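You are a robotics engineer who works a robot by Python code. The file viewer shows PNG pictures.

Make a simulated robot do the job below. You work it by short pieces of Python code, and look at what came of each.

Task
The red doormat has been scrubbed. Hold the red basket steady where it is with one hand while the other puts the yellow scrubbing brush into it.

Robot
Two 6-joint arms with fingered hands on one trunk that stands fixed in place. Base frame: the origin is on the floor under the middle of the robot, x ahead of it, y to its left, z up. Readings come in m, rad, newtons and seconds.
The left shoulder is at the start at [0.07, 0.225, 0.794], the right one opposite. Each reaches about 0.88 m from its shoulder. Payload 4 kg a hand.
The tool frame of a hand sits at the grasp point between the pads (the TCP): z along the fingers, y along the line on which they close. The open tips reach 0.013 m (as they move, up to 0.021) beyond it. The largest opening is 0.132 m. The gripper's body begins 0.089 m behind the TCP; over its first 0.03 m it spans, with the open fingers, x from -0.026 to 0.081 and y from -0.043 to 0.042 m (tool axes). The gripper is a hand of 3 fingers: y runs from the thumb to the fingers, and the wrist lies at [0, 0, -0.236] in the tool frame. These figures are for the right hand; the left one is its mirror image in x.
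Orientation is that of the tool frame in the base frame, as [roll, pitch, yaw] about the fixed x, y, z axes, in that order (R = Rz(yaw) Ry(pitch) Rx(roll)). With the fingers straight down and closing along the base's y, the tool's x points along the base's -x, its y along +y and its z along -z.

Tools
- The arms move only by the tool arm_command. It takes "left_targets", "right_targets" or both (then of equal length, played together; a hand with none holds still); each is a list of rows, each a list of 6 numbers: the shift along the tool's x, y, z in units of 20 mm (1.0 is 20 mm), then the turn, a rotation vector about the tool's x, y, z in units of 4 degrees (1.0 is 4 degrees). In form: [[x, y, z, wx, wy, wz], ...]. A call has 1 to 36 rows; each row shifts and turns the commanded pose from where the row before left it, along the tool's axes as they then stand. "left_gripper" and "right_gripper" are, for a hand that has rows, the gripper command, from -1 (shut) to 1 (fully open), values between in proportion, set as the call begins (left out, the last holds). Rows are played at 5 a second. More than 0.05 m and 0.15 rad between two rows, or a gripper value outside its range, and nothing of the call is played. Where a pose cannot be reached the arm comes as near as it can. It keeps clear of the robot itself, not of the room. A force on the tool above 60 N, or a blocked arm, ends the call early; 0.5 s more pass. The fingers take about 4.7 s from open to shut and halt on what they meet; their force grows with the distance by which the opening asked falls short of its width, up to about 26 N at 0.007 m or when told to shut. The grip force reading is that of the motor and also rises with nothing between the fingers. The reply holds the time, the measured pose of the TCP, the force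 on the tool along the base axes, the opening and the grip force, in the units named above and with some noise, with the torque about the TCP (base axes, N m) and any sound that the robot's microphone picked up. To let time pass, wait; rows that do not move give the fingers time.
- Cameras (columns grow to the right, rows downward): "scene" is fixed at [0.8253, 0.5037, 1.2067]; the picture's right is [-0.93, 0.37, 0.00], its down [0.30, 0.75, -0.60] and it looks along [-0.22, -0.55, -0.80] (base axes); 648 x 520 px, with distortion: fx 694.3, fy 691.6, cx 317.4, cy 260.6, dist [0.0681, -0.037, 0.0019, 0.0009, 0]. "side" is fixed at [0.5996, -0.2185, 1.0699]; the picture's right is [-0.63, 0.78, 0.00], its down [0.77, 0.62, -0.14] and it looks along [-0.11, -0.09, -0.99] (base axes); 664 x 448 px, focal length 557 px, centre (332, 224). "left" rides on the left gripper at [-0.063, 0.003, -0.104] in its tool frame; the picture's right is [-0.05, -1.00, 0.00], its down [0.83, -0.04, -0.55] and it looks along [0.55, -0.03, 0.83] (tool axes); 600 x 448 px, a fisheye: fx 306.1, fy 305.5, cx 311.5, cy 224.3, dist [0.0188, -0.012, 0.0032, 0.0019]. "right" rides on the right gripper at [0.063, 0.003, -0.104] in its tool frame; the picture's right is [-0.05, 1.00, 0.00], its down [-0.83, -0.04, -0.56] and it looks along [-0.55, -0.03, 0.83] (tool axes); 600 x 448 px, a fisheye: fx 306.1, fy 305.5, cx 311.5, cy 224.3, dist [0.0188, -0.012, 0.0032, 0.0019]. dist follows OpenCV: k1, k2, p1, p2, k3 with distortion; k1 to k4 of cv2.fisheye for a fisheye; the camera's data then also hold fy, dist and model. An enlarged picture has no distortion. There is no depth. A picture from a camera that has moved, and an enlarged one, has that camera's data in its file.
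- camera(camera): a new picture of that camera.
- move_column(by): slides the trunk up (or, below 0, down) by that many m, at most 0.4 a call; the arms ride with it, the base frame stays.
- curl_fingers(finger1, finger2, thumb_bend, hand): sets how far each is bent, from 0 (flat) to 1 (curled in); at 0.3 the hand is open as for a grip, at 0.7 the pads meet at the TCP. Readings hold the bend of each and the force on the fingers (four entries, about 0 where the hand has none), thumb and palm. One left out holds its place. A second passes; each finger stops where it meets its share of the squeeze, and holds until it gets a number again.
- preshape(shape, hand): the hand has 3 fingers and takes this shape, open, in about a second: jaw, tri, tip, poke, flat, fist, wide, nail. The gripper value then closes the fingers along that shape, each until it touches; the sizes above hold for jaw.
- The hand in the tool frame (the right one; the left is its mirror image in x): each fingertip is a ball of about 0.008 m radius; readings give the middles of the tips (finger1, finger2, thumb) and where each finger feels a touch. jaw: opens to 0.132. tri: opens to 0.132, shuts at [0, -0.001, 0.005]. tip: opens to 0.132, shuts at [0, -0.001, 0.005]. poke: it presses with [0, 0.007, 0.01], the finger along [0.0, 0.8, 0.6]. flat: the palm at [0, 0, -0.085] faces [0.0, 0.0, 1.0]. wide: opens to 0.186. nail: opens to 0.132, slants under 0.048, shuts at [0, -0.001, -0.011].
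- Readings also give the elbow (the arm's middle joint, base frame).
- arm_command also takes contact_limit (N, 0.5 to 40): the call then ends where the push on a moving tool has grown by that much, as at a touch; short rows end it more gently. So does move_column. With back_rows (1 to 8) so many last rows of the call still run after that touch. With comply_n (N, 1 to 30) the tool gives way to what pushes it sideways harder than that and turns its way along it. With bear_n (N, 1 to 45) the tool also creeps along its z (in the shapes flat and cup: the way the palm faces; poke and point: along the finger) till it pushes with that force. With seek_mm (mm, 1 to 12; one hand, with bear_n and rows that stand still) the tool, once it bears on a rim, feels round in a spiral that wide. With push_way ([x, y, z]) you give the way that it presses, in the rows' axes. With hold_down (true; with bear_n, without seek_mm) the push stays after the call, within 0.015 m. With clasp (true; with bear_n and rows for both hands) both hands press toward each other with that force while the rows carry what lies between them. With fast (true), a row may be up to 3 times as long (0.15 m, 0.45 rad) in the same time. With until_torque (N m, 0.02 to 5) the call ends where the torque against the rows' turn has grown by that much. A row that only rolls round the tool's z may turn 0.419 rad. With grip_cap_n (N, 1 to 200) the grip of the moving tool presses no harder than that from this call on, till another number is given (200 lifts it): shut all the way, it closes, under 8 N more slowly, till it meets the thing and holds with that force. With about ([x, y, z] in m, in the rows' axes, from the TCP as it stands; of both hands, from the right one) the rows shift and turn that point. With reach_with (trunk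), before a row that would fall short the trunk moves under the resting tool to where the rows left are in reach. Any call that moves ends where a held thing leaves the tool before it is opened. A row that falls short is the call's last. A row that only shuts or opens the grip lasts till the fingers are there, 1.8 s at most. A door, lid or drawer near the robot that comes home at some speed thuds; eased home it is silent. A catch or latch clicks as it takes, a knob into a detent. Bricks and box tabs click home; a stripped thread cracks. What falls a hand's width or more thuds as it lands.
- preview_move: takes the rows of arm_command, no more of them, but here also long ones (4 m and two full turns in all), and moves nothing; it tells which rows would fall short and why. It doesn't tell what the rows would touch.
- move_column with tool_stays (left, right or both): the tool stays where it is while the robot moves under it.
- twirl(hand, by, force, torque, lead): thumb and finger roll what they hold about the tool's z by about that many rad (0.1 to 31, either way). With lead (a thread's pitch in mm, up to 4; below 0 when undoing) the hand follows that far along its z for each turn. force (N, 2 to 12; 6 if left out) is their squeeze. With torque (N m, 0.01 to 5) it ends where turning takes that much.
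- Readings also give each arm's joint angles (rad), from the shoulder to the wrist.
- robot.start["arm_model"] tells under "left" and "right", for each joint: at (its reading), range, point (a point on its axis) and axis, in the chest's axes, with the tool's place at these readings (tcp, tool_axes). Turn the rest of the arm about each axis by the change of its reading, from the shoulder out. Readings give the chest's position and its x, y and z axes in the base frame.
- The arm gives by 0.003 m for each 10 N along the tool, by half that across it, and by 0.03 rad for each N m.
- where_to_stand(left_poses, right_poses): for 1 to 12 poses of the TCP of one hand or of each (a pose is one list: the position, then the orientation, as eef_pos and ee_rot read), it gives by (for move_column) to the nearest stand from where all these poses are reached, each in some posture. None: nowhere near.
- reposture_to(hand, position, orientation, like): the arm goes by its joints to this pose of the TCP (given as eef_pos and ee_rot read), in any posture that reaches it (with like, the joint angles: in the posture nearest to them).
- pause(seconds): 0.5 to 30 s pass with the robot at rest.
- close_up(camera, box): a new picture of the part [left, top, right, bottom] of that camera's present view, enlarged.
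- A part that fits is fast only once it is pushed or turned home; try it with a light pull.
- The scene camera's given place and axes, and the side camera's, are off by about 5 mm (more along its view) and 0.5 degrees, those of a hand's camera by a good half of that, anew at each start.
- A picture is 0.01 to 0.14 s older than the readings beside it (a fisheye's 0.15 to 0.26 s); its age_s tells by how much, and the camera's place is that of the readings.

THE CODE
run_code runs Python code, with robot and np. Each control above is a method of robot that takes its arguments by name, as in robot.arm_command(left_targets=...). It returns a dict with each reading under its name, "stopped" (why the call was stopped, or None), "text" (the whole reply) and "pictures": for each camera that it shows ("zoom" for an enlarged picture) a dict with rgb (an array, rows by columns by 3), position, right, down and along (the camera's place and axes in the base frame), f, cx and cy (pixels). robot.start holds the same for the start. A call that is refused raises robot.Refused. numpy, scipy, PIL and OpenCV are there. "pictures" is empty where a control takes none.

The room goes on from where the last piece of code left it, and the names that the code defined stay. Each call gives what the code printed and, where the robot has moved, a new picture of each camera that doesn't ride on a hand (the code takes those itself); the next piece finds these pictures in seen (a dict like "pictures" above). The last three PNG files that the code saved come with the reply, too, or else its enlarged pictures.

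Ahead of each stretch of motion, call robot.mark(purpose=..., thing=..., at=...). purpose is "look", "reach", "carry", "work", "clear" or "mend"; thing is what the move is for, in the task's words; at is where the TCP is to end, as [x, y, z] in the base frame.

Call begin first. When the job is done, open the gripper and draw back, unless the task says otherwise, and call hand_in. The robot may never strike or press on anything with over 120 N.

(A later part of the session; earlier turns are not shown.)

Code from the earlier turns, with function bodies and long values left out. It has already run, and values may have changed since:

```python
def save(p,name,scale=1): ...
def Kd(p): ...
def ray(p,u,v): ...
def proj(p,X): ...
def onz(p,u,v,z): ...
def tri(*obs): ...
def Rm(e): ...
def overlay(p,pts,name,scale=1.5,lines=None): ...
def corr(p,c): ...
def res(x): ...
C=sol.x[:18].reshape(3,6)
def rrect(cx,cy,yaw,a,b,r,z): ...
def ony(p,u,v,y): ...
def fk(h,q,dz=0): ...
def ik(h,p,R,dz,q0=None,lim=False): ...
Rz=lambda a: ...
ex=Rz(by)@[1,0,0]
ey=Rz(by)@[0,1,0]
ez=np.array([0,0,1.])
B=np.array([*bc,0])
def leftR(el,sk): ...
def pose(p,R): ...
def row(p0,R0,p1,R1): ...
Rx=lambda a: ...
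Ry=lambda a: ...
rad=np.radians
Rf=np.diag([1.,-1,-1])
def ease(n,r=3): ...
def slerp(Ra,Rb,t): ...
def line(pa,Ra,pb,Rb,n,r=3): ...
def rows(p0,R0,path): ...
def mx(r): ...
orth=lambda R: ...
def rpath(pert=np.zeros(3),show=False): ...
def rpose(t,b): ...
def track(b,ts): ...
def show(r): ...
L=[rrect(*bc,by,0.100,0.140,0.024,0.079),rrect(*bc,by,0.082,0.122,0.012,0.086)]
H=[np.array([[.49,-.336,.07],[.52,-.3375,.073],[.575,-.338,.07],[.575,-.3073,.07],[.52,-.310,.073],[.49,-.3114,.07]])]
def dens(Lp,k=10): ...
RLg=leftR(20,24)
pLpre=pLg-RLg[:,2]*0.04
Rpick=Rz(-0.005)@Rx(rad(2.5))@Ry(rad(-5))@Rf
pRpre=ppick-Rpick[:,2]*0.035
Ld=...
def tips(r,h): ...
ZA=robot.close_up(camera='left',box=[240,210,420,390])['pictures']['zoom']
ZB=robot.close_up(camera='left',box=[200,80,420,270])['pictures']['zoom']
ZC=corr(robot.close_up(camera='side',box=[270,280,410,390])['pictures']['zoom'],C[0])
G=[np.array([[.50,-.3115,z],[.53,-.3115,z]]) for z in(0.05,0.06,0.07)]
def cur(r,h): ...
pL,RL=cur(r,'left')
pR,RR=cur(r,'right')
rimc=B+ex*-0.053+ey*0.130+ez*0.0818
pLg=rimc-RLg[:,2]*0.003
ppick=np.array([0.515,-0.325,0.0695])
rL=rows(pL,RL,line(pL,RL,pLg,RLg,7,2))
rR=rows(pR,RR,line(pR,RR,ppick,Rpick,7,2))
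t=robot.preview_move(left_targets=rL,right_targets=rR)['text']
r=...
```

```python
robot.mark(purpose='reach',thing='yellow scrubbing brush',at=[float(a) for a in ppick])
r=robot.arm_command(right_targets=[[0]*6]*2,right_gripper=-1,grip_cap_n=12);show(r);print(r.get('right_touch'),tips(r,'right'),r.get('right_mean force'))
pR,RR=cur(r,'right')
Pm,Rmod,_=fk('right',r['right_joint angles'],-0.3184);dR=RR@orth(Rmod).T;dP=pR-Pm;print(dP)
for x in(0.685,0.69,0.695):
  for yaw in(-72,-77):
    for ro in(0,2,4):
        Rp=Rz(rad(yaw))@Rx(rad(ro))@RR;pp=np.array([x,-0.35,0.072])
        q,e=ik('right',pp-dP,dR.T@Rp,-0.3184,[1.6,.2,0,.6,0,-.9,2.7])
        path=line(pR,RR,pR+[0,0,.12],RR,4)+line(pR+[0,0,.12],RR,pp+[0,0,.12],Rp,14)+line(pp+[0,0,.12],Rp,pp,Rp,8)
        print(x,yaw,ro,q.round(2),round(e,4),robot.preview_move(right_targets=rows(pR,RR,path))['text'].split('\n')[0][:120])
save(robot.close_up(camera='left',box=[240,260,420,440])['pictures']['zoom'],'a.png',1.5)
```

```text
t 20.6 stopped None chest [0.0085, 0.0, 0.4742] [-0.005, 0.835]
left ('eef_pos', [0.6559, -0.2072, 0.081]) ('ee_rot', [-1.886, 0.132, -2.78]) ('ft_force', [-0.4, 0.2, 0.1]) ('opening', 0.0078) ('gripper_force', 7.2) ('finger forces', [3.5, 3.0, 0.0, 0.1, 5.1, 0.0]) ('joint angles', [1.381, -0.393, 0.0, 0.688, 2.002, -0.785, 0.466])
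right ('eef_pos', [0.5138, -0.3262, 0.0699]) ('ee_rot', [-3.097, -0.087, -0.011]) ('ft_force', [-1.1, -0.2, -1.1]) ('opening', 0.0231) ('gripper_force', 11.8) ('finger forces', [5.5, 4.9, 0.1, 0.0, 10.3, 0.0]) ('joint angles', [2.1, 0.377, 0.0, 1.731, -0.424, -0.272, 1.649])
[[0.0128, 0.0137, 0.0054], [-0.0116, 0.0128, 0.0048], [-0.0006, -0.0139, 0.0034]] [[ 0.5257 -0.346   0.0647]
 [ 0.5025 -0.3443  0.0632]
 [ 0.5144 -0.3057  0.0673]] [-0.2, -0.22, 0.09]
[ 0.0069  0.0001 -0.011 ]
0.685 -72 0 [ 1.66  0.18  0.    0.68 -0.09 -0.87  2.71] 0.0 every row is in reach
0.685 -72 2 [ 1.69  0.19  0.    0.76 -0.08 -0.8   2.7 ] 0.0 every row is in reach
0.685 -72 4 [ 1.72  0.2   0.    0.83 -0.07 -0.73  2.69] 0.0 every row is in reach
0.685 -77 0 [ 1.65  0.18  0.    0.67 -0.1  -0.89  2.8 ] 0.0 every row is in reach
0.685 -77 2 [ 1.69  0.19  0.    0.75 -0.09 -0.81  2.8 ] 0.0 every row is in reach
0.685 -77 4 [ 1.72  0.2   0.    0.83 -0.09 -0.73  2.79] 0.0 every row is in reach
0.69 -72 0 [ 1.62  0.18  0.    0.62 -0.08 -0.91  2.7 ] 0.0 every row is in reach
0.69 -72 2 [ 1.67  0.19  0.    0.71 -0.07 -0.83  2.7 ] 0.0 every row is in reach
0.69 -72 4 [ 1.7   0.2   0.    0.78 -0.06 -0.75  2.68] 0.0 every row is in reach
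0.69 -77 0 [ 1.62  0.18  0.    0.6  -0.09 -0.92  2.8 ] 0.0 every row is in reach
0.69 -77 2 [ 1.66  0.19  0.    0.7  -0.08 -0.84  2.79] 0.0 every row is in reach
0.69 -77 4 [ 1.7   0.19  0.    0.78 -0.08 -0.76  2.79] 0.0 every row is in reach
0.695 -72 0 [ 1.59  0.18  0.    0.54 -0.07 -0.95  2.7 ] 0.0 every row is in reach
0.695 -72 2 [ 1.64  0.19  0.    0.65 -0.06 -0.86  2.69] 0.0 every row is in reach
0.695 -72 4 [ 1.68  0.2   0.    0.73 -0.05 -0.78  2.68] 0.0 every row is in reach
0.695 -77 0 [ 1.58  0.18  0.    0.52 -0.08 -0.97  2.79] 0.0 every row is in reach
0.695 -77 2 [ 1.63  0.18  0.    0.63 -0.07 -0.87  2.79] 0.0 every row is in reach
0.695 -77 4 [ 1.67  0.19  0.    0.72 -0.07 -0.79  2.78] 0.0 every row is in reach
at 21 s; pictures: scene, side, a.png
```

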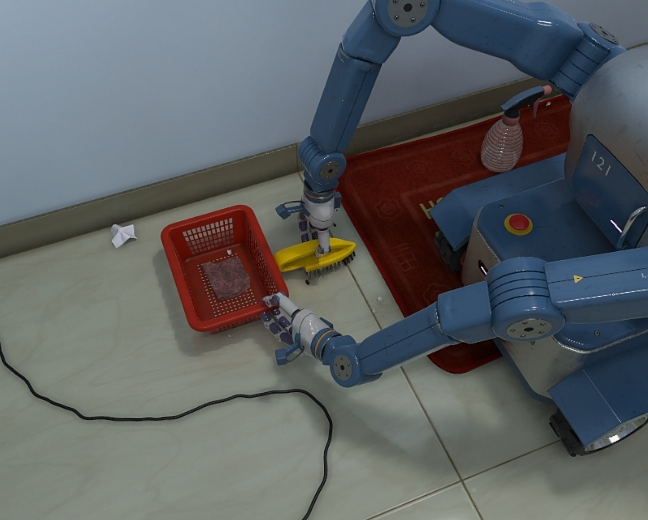

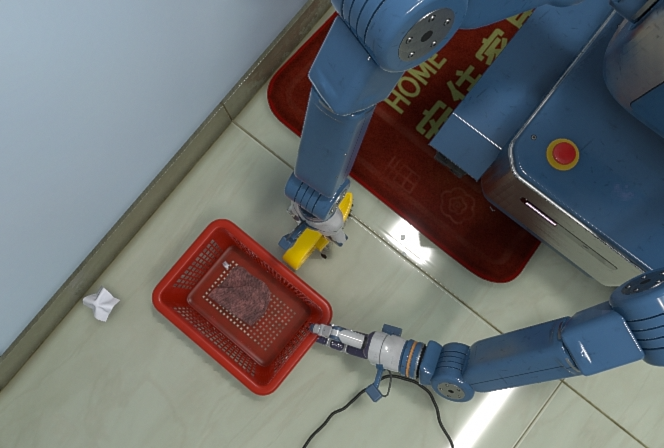

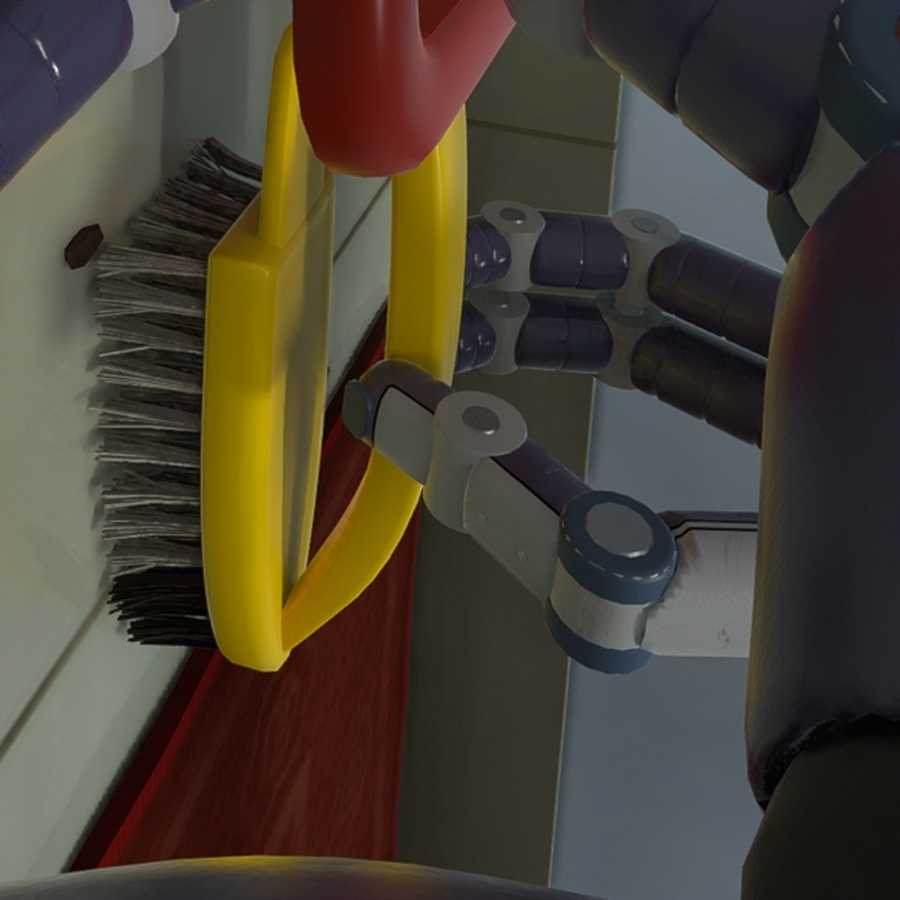

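```python
from scipy.interpolate import PchipInterpolator
Rplace=Rz(rad(-78))@Rx(rad(1))@RR;pplace=np.array([0.695,-0.351,0.076])
W=np.array([pR,[0.508,-0.327,0.105],[0.519,-0.33,0.16],[0.565,-0.337,0.192],[0.64,-0.347,0.195],[0.684,-0.351,0.175],[0.695,-0.351,0.145],[0.695,-0.351,0.125]])
d=np.r_[0,np.cumsum(np.linalg.norm(np.diff(W,axis=0),axis=1))];sp=PchipInterpolator(d/d[-1],W)
sm=lambda t:(lambda u:u*u*(3-2*u))(np.clip(t,0,1))
path=[(sp(min(t,1)),slerp(RR,Rplace,sm((t-.05)/.72))) for t in ease(26,4)]
rR=rows(pR,RR,path);print(mx(rR))
# clearance of the brush from the rim and the left thumb
BP=np.array([[x,-.325+s*w,z] for x,w in((.415,.005),(.44,.02),(.47,.029),(.5,.031),(.525,.031),(.548,.031)) for s in(-1,0,1) for z in(0,.02,.04)]+[[x,-.325+s*.016,z] for x in(.57,.598) for s in(-1,0,1) for z in(.035,.05,.065)])
BT=(BP-pR)@RR;RIM=np.vstack([dens(l,60) for l in L]);TH=tips(r,'left')[2]
cl=[(np.linalg.norm((p+BT@R.T)[:,None]-RIM[None],axis=2).min(),np.linalg.norm(p+BT@R.T-TH,axis=1).min()) for p,R in path];print(np.array(cl).T.round(3))
t=robot.preview_move(right_targets=rR)['text'];print(t)
if t.startswith('every') and mx(rR)[1]<0.15 and min(c[0] for c in cl[7:])>0.012:
    robot.mark(purpose='carry',thing='yellow scrubbing brush',at=[float(a) for a in pplace])
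    r=robot.arm_command(right_targets=rR);show(r);print(r.get('right_touch'))
    save(robot.camera(camera='left')['pictures']['left'],'a.png',1.5);save(robot.camera(camera='right')['pictures']['right'],'b.png',1.5)
    overlay(corr(robot.close_up(camera='scene',box=[130,160,360,380])['pictures']['zoom'],C[1]),None,'c.png',lines=L)
```

```text
(np.float64(0.0166), np.float64(0.128))
[[0.013 0.01  0.011 0.012 0.012 0.018 0.031 0.042 0.041 0.038 0.04  0.038 0.038 0.039 0.039 0.039 0.039 0.037 0.032 0.031 0.032 0.035 0.034 0.029
  0.027 0.027]
 [0.113 0.113 0.113 0.114 0.117 0.121 0.127 0.134 0.132 0.131 0.128 0.121 0.109 0.097 0.083 0.07  0.059 0.048 0.042 0.04  0.039 0.041 0.041 0.042
  0.041 0.041]]
every row is in reach
right fingertips at the last pose, as now bent (base frame): [[0.679, -0.366, 0.121], [0.675, -0.342, 0.119], [0.716, -0.346, 0.123]]
t 26.8 stopped None chest [0.0085, 0.0, 0.4743] [-0.005, 0.835]
left ('eef_pos', [0.6558, -0.2072, 0.0809]) ('ee_rot', [-1.886, 0.13, -2.778]) ('ft_force', [-0.5, 0.4, 1.0]) ('opening', 0.0086) ('gripper_force', 6.8) ('finger forces', [4.5, 3.1, 0.0, 0.1, 5.7, 0.1]) ('joint angles', [1.379, -0.393, 0.0, 0.688, 2.002, -0.785, 0.466])
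right ('eef_pos', [0.6962, -0.3498, 0.127]) ('ee_rot', [-3.074, -0.088, -1.374]) ('ft_force', [-0.3, -1.2, -1.9]) ('opening', 0.0227) ('gripper_force', 11.7) ('finger forces', [5.7, 5.1, 0.1, 0.0, 10.9, 0.1]) ('joint angles', [1.789, 0.188, 0.0, 0.757, -0.119, -0.916, 2.822])
[[0.0122, 0.0133, 0.0052], [-0.0112, 0.0125, 0.0055], [-0.0005, -0.0134, 0.0038]]
at 27 s; pictures: scene, side, a.png, b.png, c.png
```

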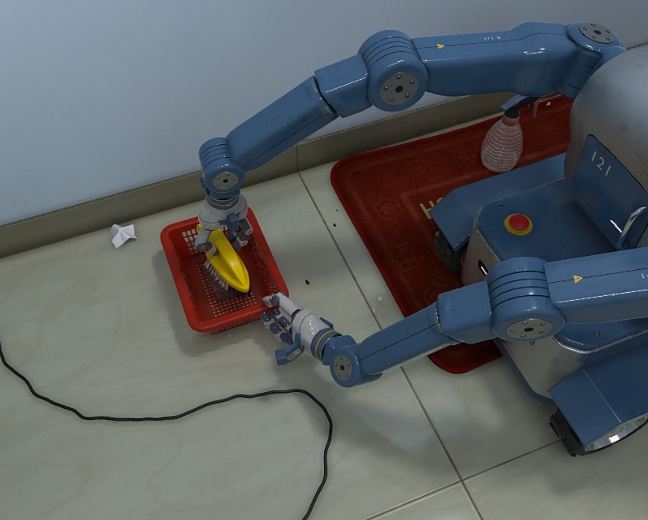

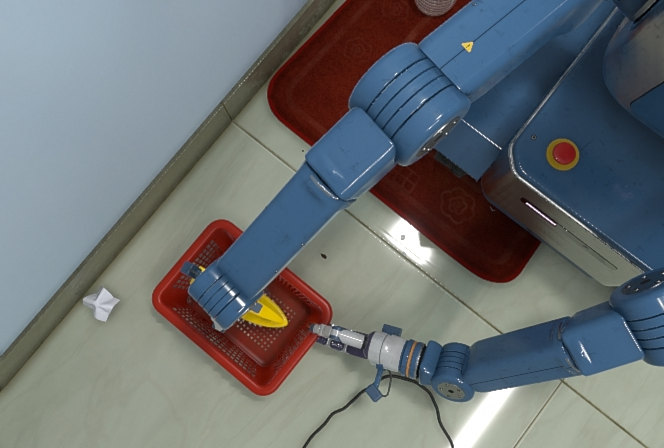

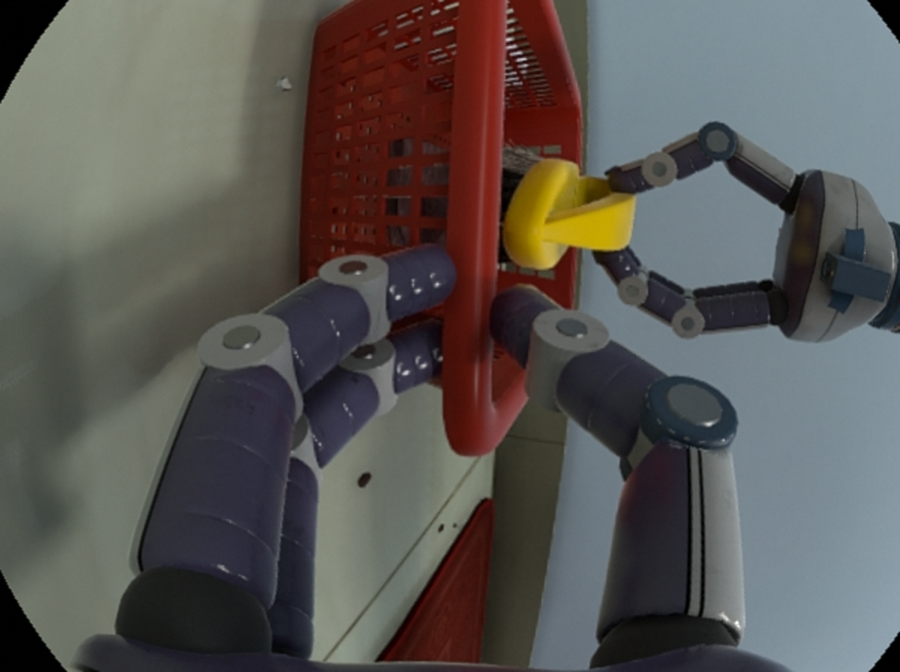

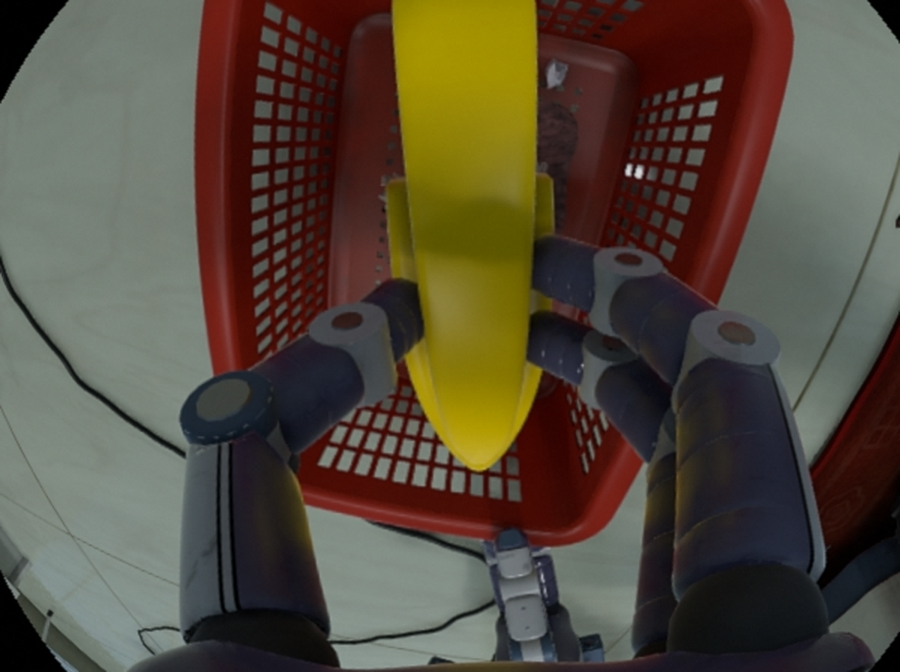

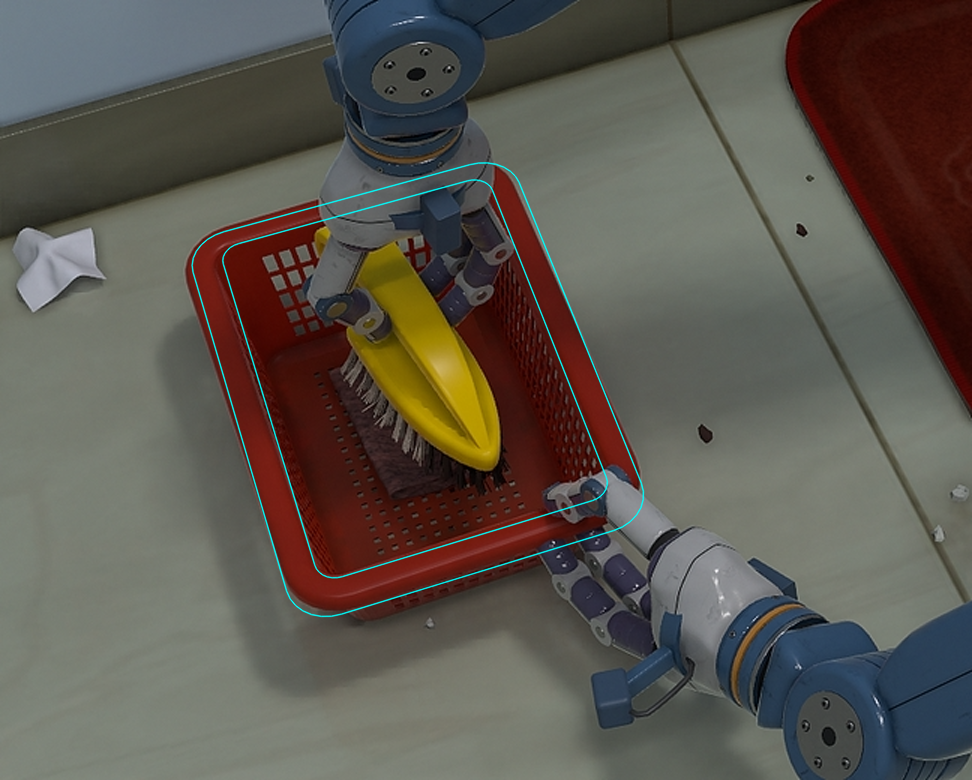

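```python
pR,RR=cur(r,'right')
zs=[0.122,0.117,0.112,0.107,0.102,0.097,0.092,0.088,0.085,0.0825,0.080,0.078,0.076,0.074,0.072,0.0705]
path=[(np.array([pR[0],pR[1],z]),RR) for z in zs]
rR=rows(pR,RR,path)
t=robot.preview_move(right_targets=rR)['text'];print(t)
if t.startswith('every'):
    robot.mark(purpose='carry',thing='yellow scrubbing brush',at=[float(pR[0]),float(pR[1]),0.076])
    r=robot.arm_command(right_targets=rR,contact_limit=3);show(r);print(r['text'])
    save(robot.camera(camera='left')['pictures']['left'],'a.png',1.5);save(robot.camera(camera='right')['pictures']['right'],'b.png',1.5)
    overlay(corr(robot.close_up(camera='scene',box=[130,160,360,380])['pictures']['zoom'],C[1]),None,'c.png',lines=L)
```

```text
every row is in reach
right fingertips at the last pose, as now bent (base frame): [[0.681, -0.366, 0.064], [0.676, -0.343, 0.062], [0.716, -0.347, 0.067]]
t 30.3 stopped stopped in row 15 (right hand): the force on the tool changed by as much as was asked; the commanded pose now lies on the row's line, as far along as the tool got chest [0.0084, 0.0, 0.4742] [-0.006, 0.834]
left ('eef_pos', [0.6551, -0.2063, 0.0822]) ('ee_rot', [-1.886, 0.132, -2.78]) ('ft_force', [0.0, -0.4, 0.7]) ('opening', 0.009) ('gripper_force', 7.0) ('finger forces', [4.7, 3.8, 0.1, 0.0, 5.9, 0.1]) ('joint angles', [1.381, -0.393, 0.0, 0.688, 2.002, -0.785, 0.468])
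right ('eef_pos', [0.6976, -0.3507, 0.0768]) ('ee_rot', [-3.078, -0.089, -1.373]) ('ft_force', [0.4, 0.8, 1.5]) ('opening', 0.0227) ('gripper_force', 11.5) ('finger forces', [6.1, 5.3, 0.0, 0.1, 11.7, 0.0]) ('joint angles', [1.628, 0.18, 0.0, 0.597, -0.082, -0.92, 2.808])
time: 30.3
left_eef_pos: [0.6551, -0.2063, 0.0822]
left_ee_rot: [-1.886, 0.132, -2.78]
left_ft_force: [0.0, -0.4, 0.7]
left_ft_torque: [0.03, 0.06, -0.05]
left_opening: 0.009
left_gripper_force: 7.0
left_shape: jaw
left_bend: [0.7, 0.71, 0.65]
left_finger forces: [4.7, 3.8, 0.1, 0.0, 5.9, 0.1]
left_fingertips: [[-0.0119, 0.008, 0.0054], [0.0121, 0.0071, 0.0038], [0.0001, -0.0155, 0.0038]]
left_touch: [[-0.0129, 0.0016, 0.0027], [0.0165, 0.0051, 0.0131], [0.0018, -0.0104, 0.0061]]
left_joint angles: [1.381, -0.393, 0.0, 0.688, 2.002, -0.785, 0.468]
left_elbow: [0.3571, 0.0993, 0.3884]
right_eef_pos: [0.6976, -0.3507, 0.0768]
right_ee_rot: [-3.078, -0.089, -1.373]
right_ft_force: [0.4, 0.8, 1.5]
right_ft_torque: [-0.02, 0.01, 0.01]
right_opening: 0.0227
right_gripper_force: 11.5
right_shape: jaw
right_bend: [0.63, 0.64, 0.63]
right_finger forces: [6.1, 5.3, 0.0, 0.1, 11.7, 0.0]
right_fingertips: [[0.0128, 0.0193, 0.0046], [-0.0116, 0.0185, 0.0049], [0.0002, -0.0204, 0.0035]]
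right_touch: [[0.012, 0.0153, 0.0052], [-0.0114, 0.0132, 0.0048], [-0.0001, -0.0133, 0.0033]]
right_joint angles: [1.628, 0.18, 0.0, 0.597, -0.082, -0.92, 2.808]
right_elbow: [0.3898, -0.283, 0.4616]
right joints allow a turn about the tool's z of: [0.175, -5.76]
trunk travel left (down, up): [-0.006, 0.834]
chest position: [0.0084, 0.0, 0.4742]
chest axes: [[0.9998, 0.0, -0.019], [0.0, 1.0, -0.0001], [0.019, 0.0001, 0.9998]]
stopped in row 15 (right hand): the force on the tool changed by as much as was asked; the commanded pose now lies on the row's line, as far along as the tool got
at 30 s; pictures: scene, side, a.png, b.png, c.png
```

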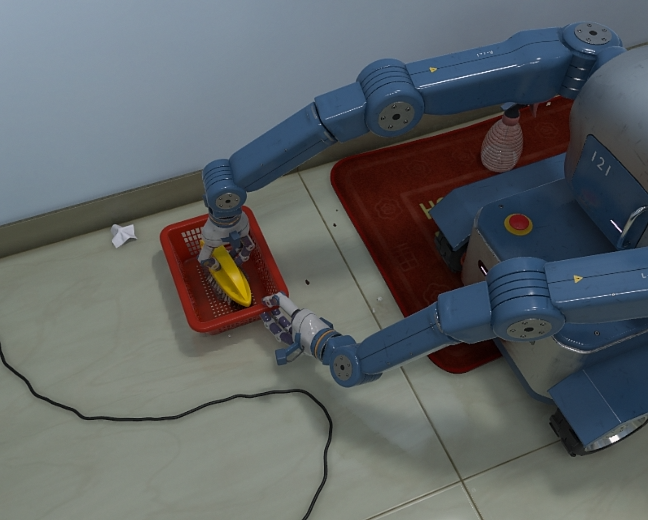

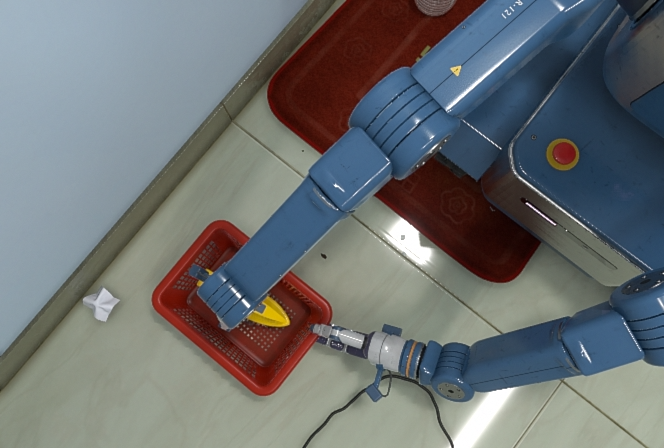

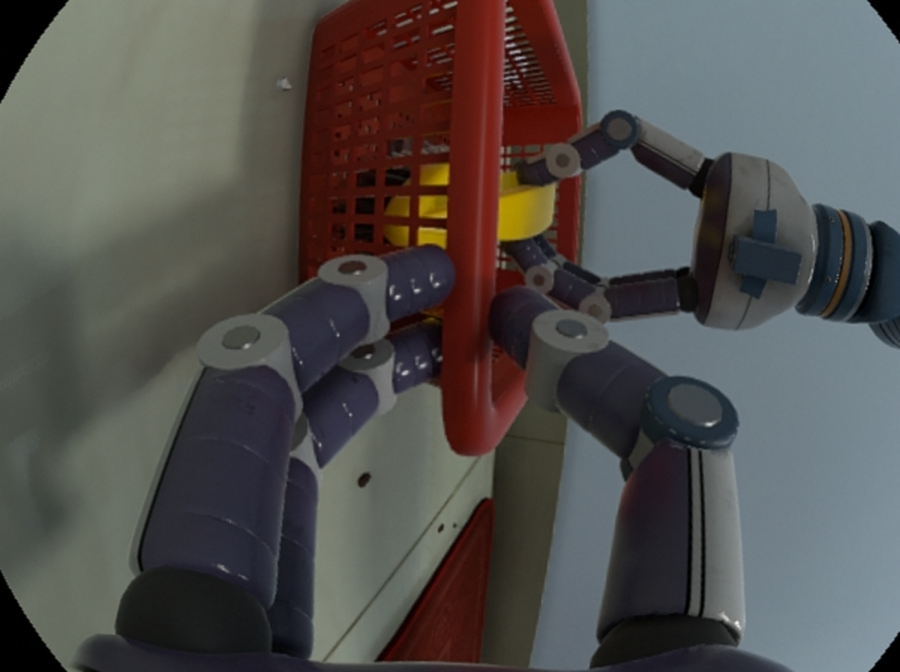

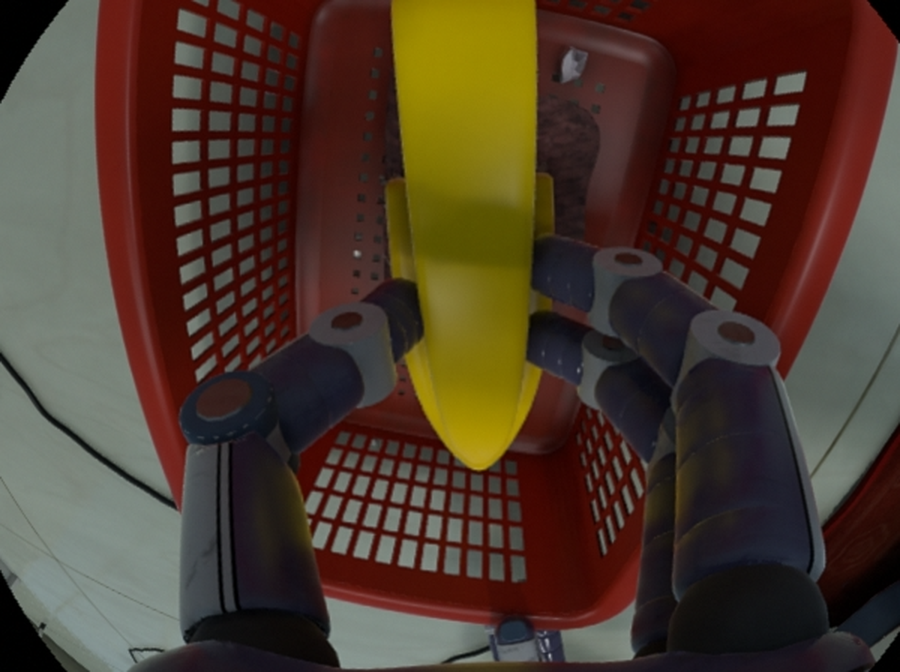

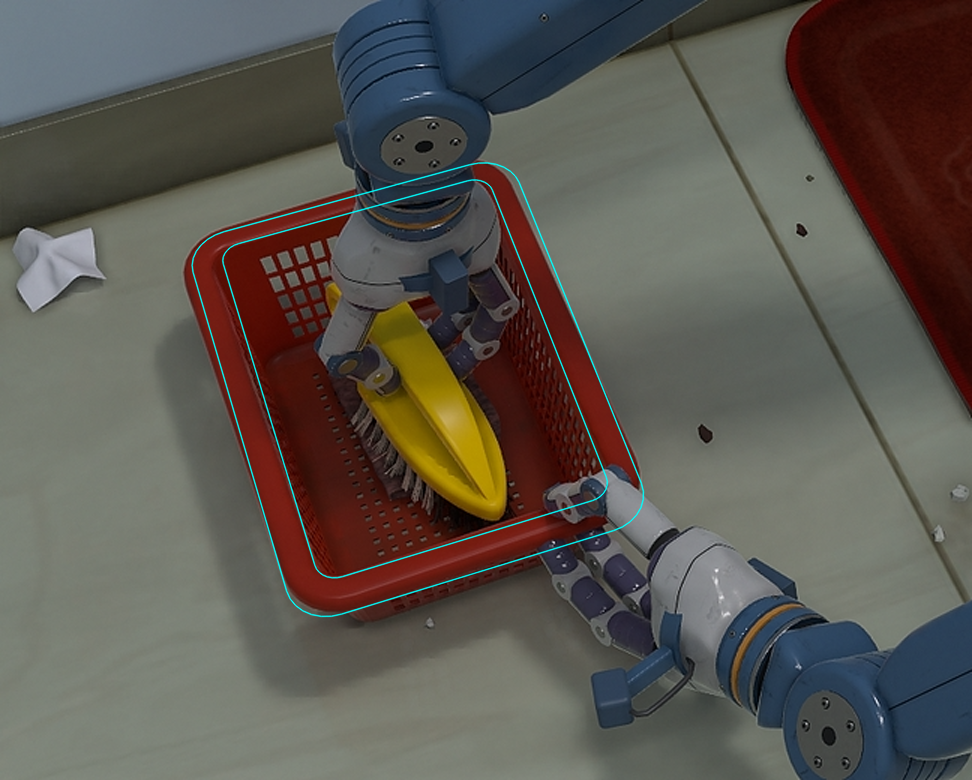

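```python
pRend=np.array([0.625,-0.35,0.26])
robot.mark(purpose='clear',thing='yellow scrubbing brush',at=[float(a) for a in pRend])
r=robot.arm_command(right_targets=[[0]*6],right_gripper=-0.15);show(r)
pR,RR=cur(r,'right')
W=np.array([pR,pR+[-.002,0,.04],pR+[-.018,0,.10],pRend])
d=np.r_[0,np.cumsum(np.linalg.norm(np.diff(W,axis=0),axis=1))];sp=PchipInterpolator(d/d[-1],W)
rR=rows(pR,RR,[(sp(min(t,1)),RR) for t in ease(11,2)])
t=robot.preview_move(right_targets=rR)['text'];print(t)
if t.startswith('every') and r['right_opening']>0.045 and max(r['right_finger forces'])<0.5:
    r=robot.arm_command(right_targets=rR,right_gripper=1);show(r)
save(robot.camera(camera='right')['pictures']['right'],'b.png',1.5)
overlay(corr(robot.close_up(camera='scene',box=[130,160,360,380])['pictures']['zoom'],C[1]),None,'c.png',lines=L)
```

```text
t 31.5 stopped None chest [0.0085, 0.0, 0.4743] [-0.006, 0.834]
left ('eef_pos', [0.6551, -0.2063, 0.0822]) ('ee_rot', [-1.886, 0.132, -2.78]) ('ft_force', [-1.0, 0.1, 0.7]) ('opening', 0.009) ('gripper_force', 6.9) ('finger forces', [4.7, 3.9, 0.0, 0.0, 6.0, 0.1]) ('joint angles', [1.381, -0.393, 0.0, 0.688, 2.002, -0.785, 0.468])
right ('eef_pos', [0.6975, -0.3509, 0.0763]) ('ee_rot', [-3.078, -0.087, -1.373]) ('ft_force', [-0.3, -0.5, 0.2]) ('opening', 0.0555) ('gripper_force', 0.2) ('finger forces', [0.0, 0.1, 0.0, 0.0, 0.1, 0.0]) ('joint angles', [1.628, 0.18, 0.0, 0.597, -0.08, -0.92, 2.806])
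every row is in reach
right fingertips at the last pose, as now bent (base frame): [[0.59, -0.368, 0.251], [0.586, -0.345, 0.25], [0.659, -0.342, 0.257]]
t 34.1 stopped None chest [0.0085, 0.0, 0.4742] [-0.006, 0.834]
left ('eef_pos', [0.6551, -0.2062, 0.0822]) ('ee_rot', [-1.886, 0.132, -2.78]) ('ft_force', [-0.1, 0.1, 0.5]) ('opening', 0.0093) ('gripper_force', 7.3) ('finger forces', [4.7, 4.3, 0.0, 0.0, 6.1, 0.0]) ('joint angles', [1.379, -0.393, 0.0, 0.688, 2.0, -0.785, 0.468])
right ('eef_pos', [0.6226, -0.349, 0.2585]) ('ee_rot', [-3.074, -0.088, -1.374]) ('ft_force', [0.4, -0.5, 0.0]) ('opening', 0.1305) ('gripper_force', 0.0) ('finger forces', [0.0, 0.1, 0.0, 0.0, 0.1, 0.1]) ('joint angles', [2.323, 0.258, 0.0, 1.361, -0.304, -0.85, 2.932])
at 34 s; pictures: scene, side, b.png, c.png
```

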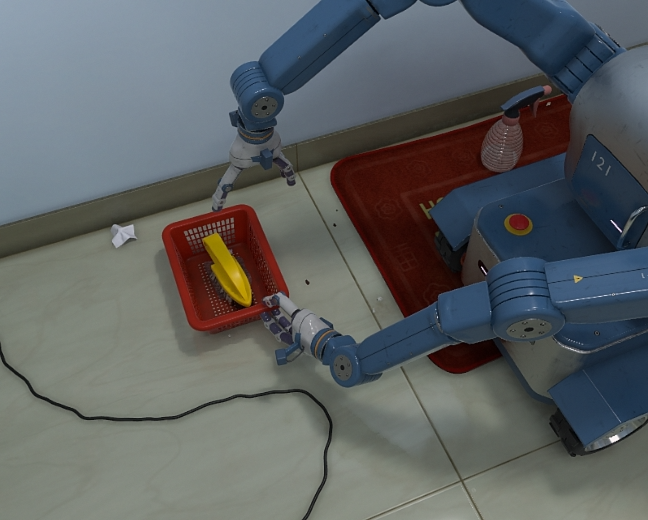

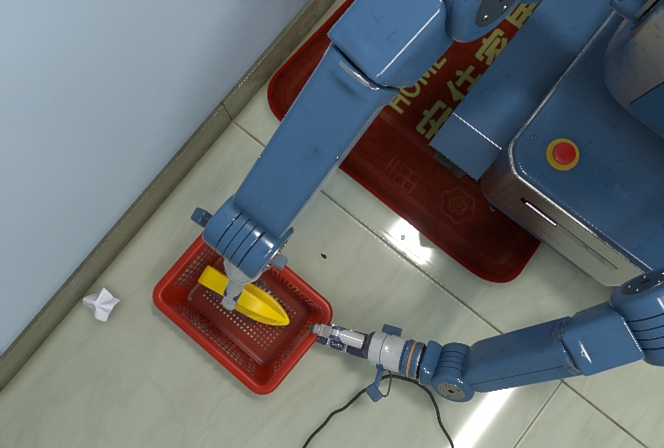

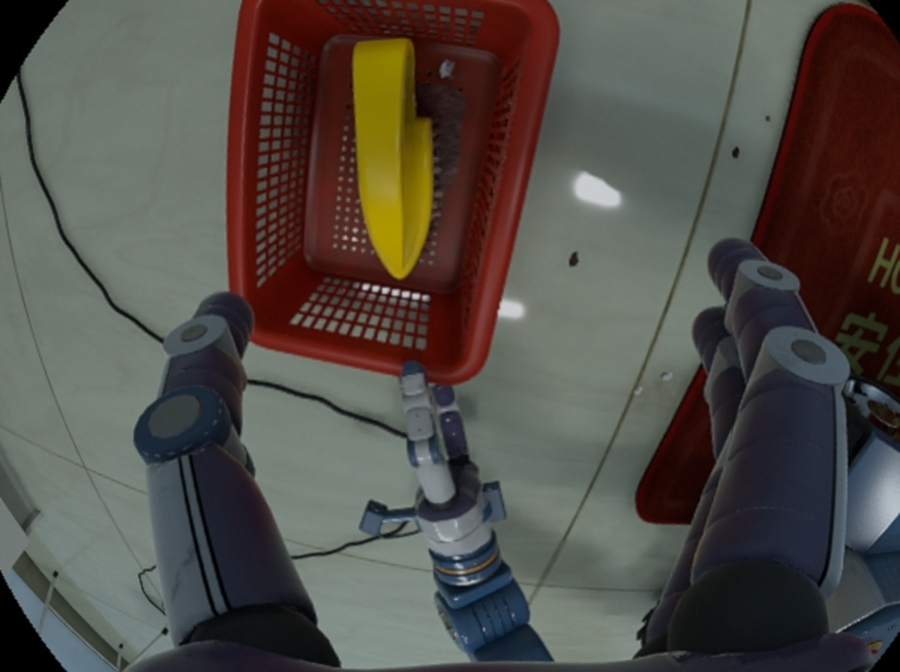

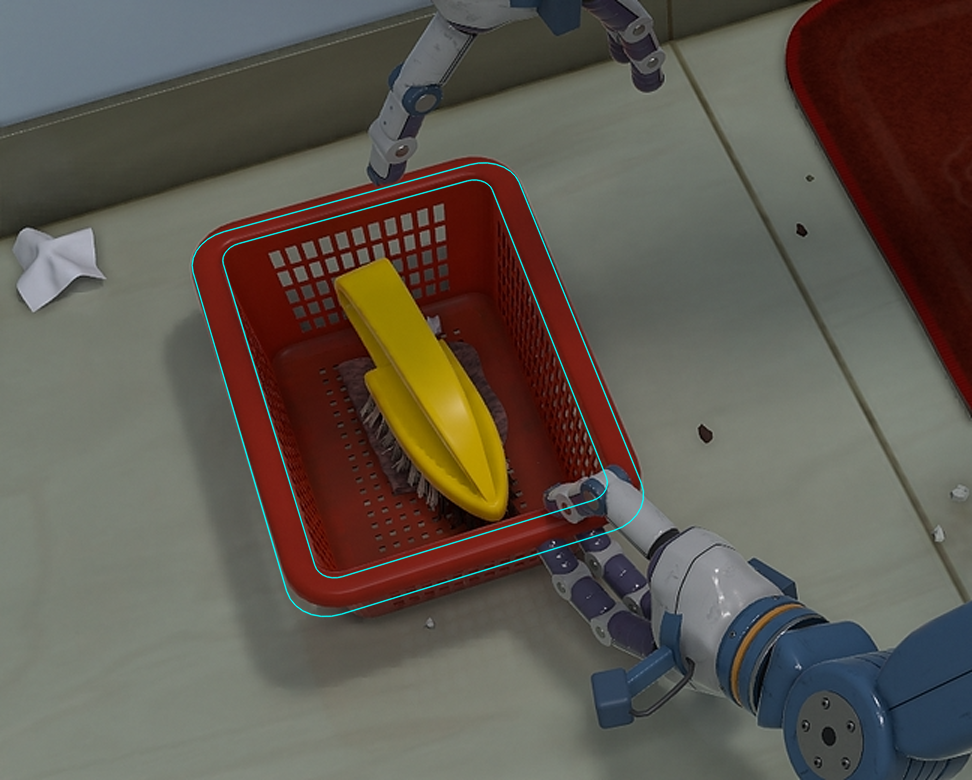

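```python
pL,RL=cur(r,'left');zL=RL[:,2]
pLend=pL-zL*0.15+[0,0,0.035]
W=np.array([pL,pL-zL*.04,pL-zL*.09+[0,0,.012],pLend])
d=np.r_[0,np.cumsum(np.linalg.norm(np.diff(W,axis=0),axis=1))];sp=PchipInterpolator(d/d[-1],W)
rL=rows(pL,RL,[(sp(min(t,1)),RL) for t in ease(11,2)])
t=robot.preview_move(left_targets=rL)['text'];print(t,pLend)
if t.startswith('every'):
    robot.mark(purpose='clear',thing='red basket',at=[float(a) for a in pLend])
    r=robot.arm_command(left_targets=[[0]*6],left_gripper=-0.3);show(r)
    if r['left_opening']>0.035 and max(r['left_finger forces'])<0.5:
        r=robot.arm_command(left_targets=rL,left_gripper=1);show(r)
overlay(corr(robot.close_up(camera='scene',box=[140,190,320,350])['pictures']['zoom'],C[1]),None,'c.png',lines=L)
overlay(corr(robot.close_up(camera='side',box=[130,190,370,410])['pictures']['zoom'],C[0]),None,'b.png',lines=L)
```

```text
every row is in reach
left fingertips at the last pose, as now bent (base frame): [[0.61, -0.073, 0.156], [0.588, -0.081, 0.154], [0.599, -0.085, 0.177]] [ 0.5989 -0.075   0.1633]
t 35.3 stopped None chest [0.0085, 0.0, 0.4743] [-0.006, 0.834]
left ('eef_pos', [0.6552, -0.2063, 0.0819]) ('ee_rot', [-1.885, 0.132, -2.778]) ('ft_force', [-0.2, 0.0, -0.3]) ('opening', 0.0458) ('gripper_force', 0.0) ('finger forces', [0.0, 0.0, 0.0, 0.1, 0.0, 0.1]) ('joint angles', [1.379, -0.393, 0.0, 0.688, 2.004, -0.785, 0.464])
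right ('eef_pos', [0.6225, -0.3495, 0.2584]) ('ee_rot', [-3.076, -0.088, -1.374]) ('ft_force', [-0.5, -0.4, -0.5]) ('opening', 0.1305) ('gripper_force', 0.1) ('finger forces', [0.0, 0.1, 0.0, 0.0, 0.1, 0.0]) ('joint angles', [2.323, 0.258, 0.0, 1.36, -0.304, -0.853, 2.93])
t 37.9 stopped None chest [0.0085, 0.0, 0.4743] [-0.006, 0.834]
left ('eef_pos', [0.5969, -0.0755, 0.1627]) ('ee_rot', [-1.884, 0.132, -2.772]) ('ft_force', [1.0, 0.2, -0.1]) ('opening', 0.1308) ('gripper_force', 0.1) ('finger forces', [0.0, 0.0, 0.0, 0.1, 0.1, 0.1]) ('joint angles', [1.874, -0.267, 0.0, 1.555, 2.142, -1.15, 0.159])
right ('eef_pos', [0.6225, -0.3495, 0.2584]) ('ee_rot', [-3.076, -0.088, -1.374]) ('ft_force', [-0.2, 0.6, 0.2]) ('opening', 0.1305) ('gripper_force', 0.0) ('finger forces', [0.1, 0.1, 0.1, 0.0, 0.1, 0.0]) ('joint angles', [2.321, 0.258, 0.0, 1.36, -0.304, -0.853, 2.93])
at 38 s; pictures: scene, side, c.png, b.png
```

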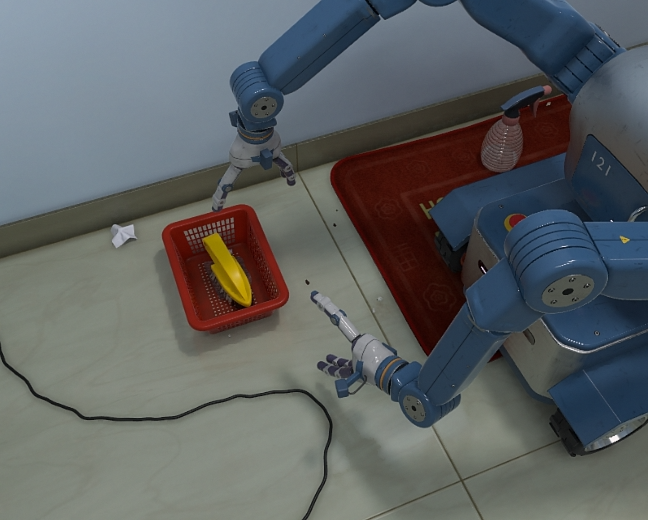

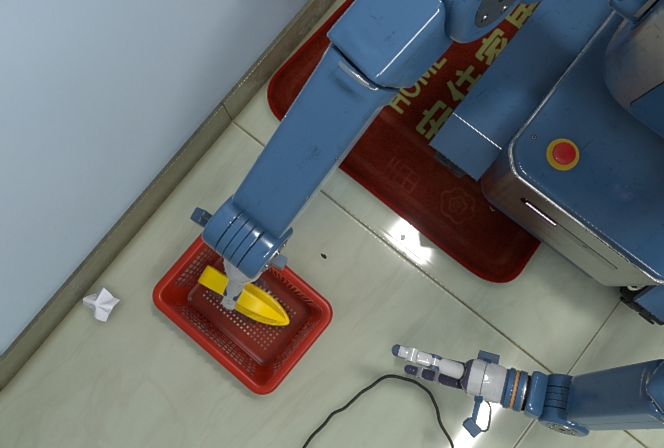

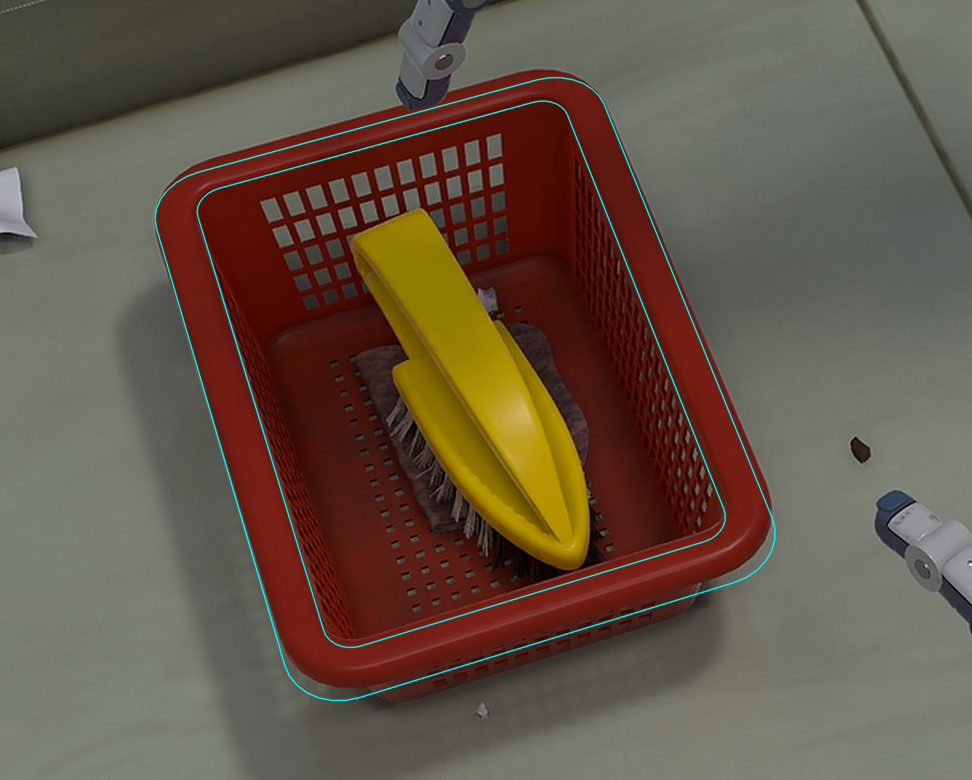

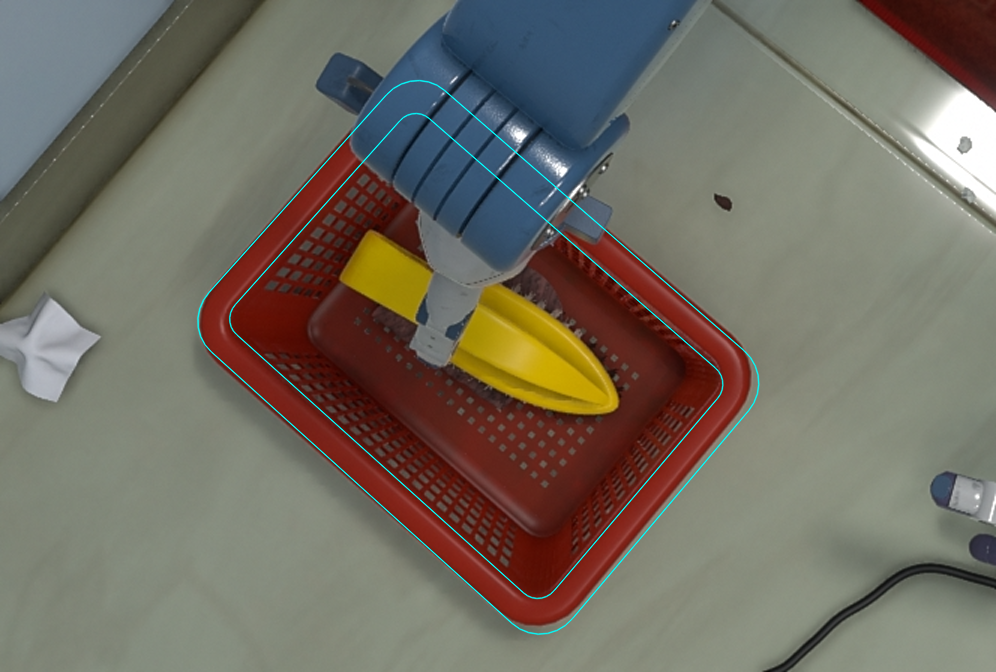

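Request:
hand_in()

```text
Handed in.
```

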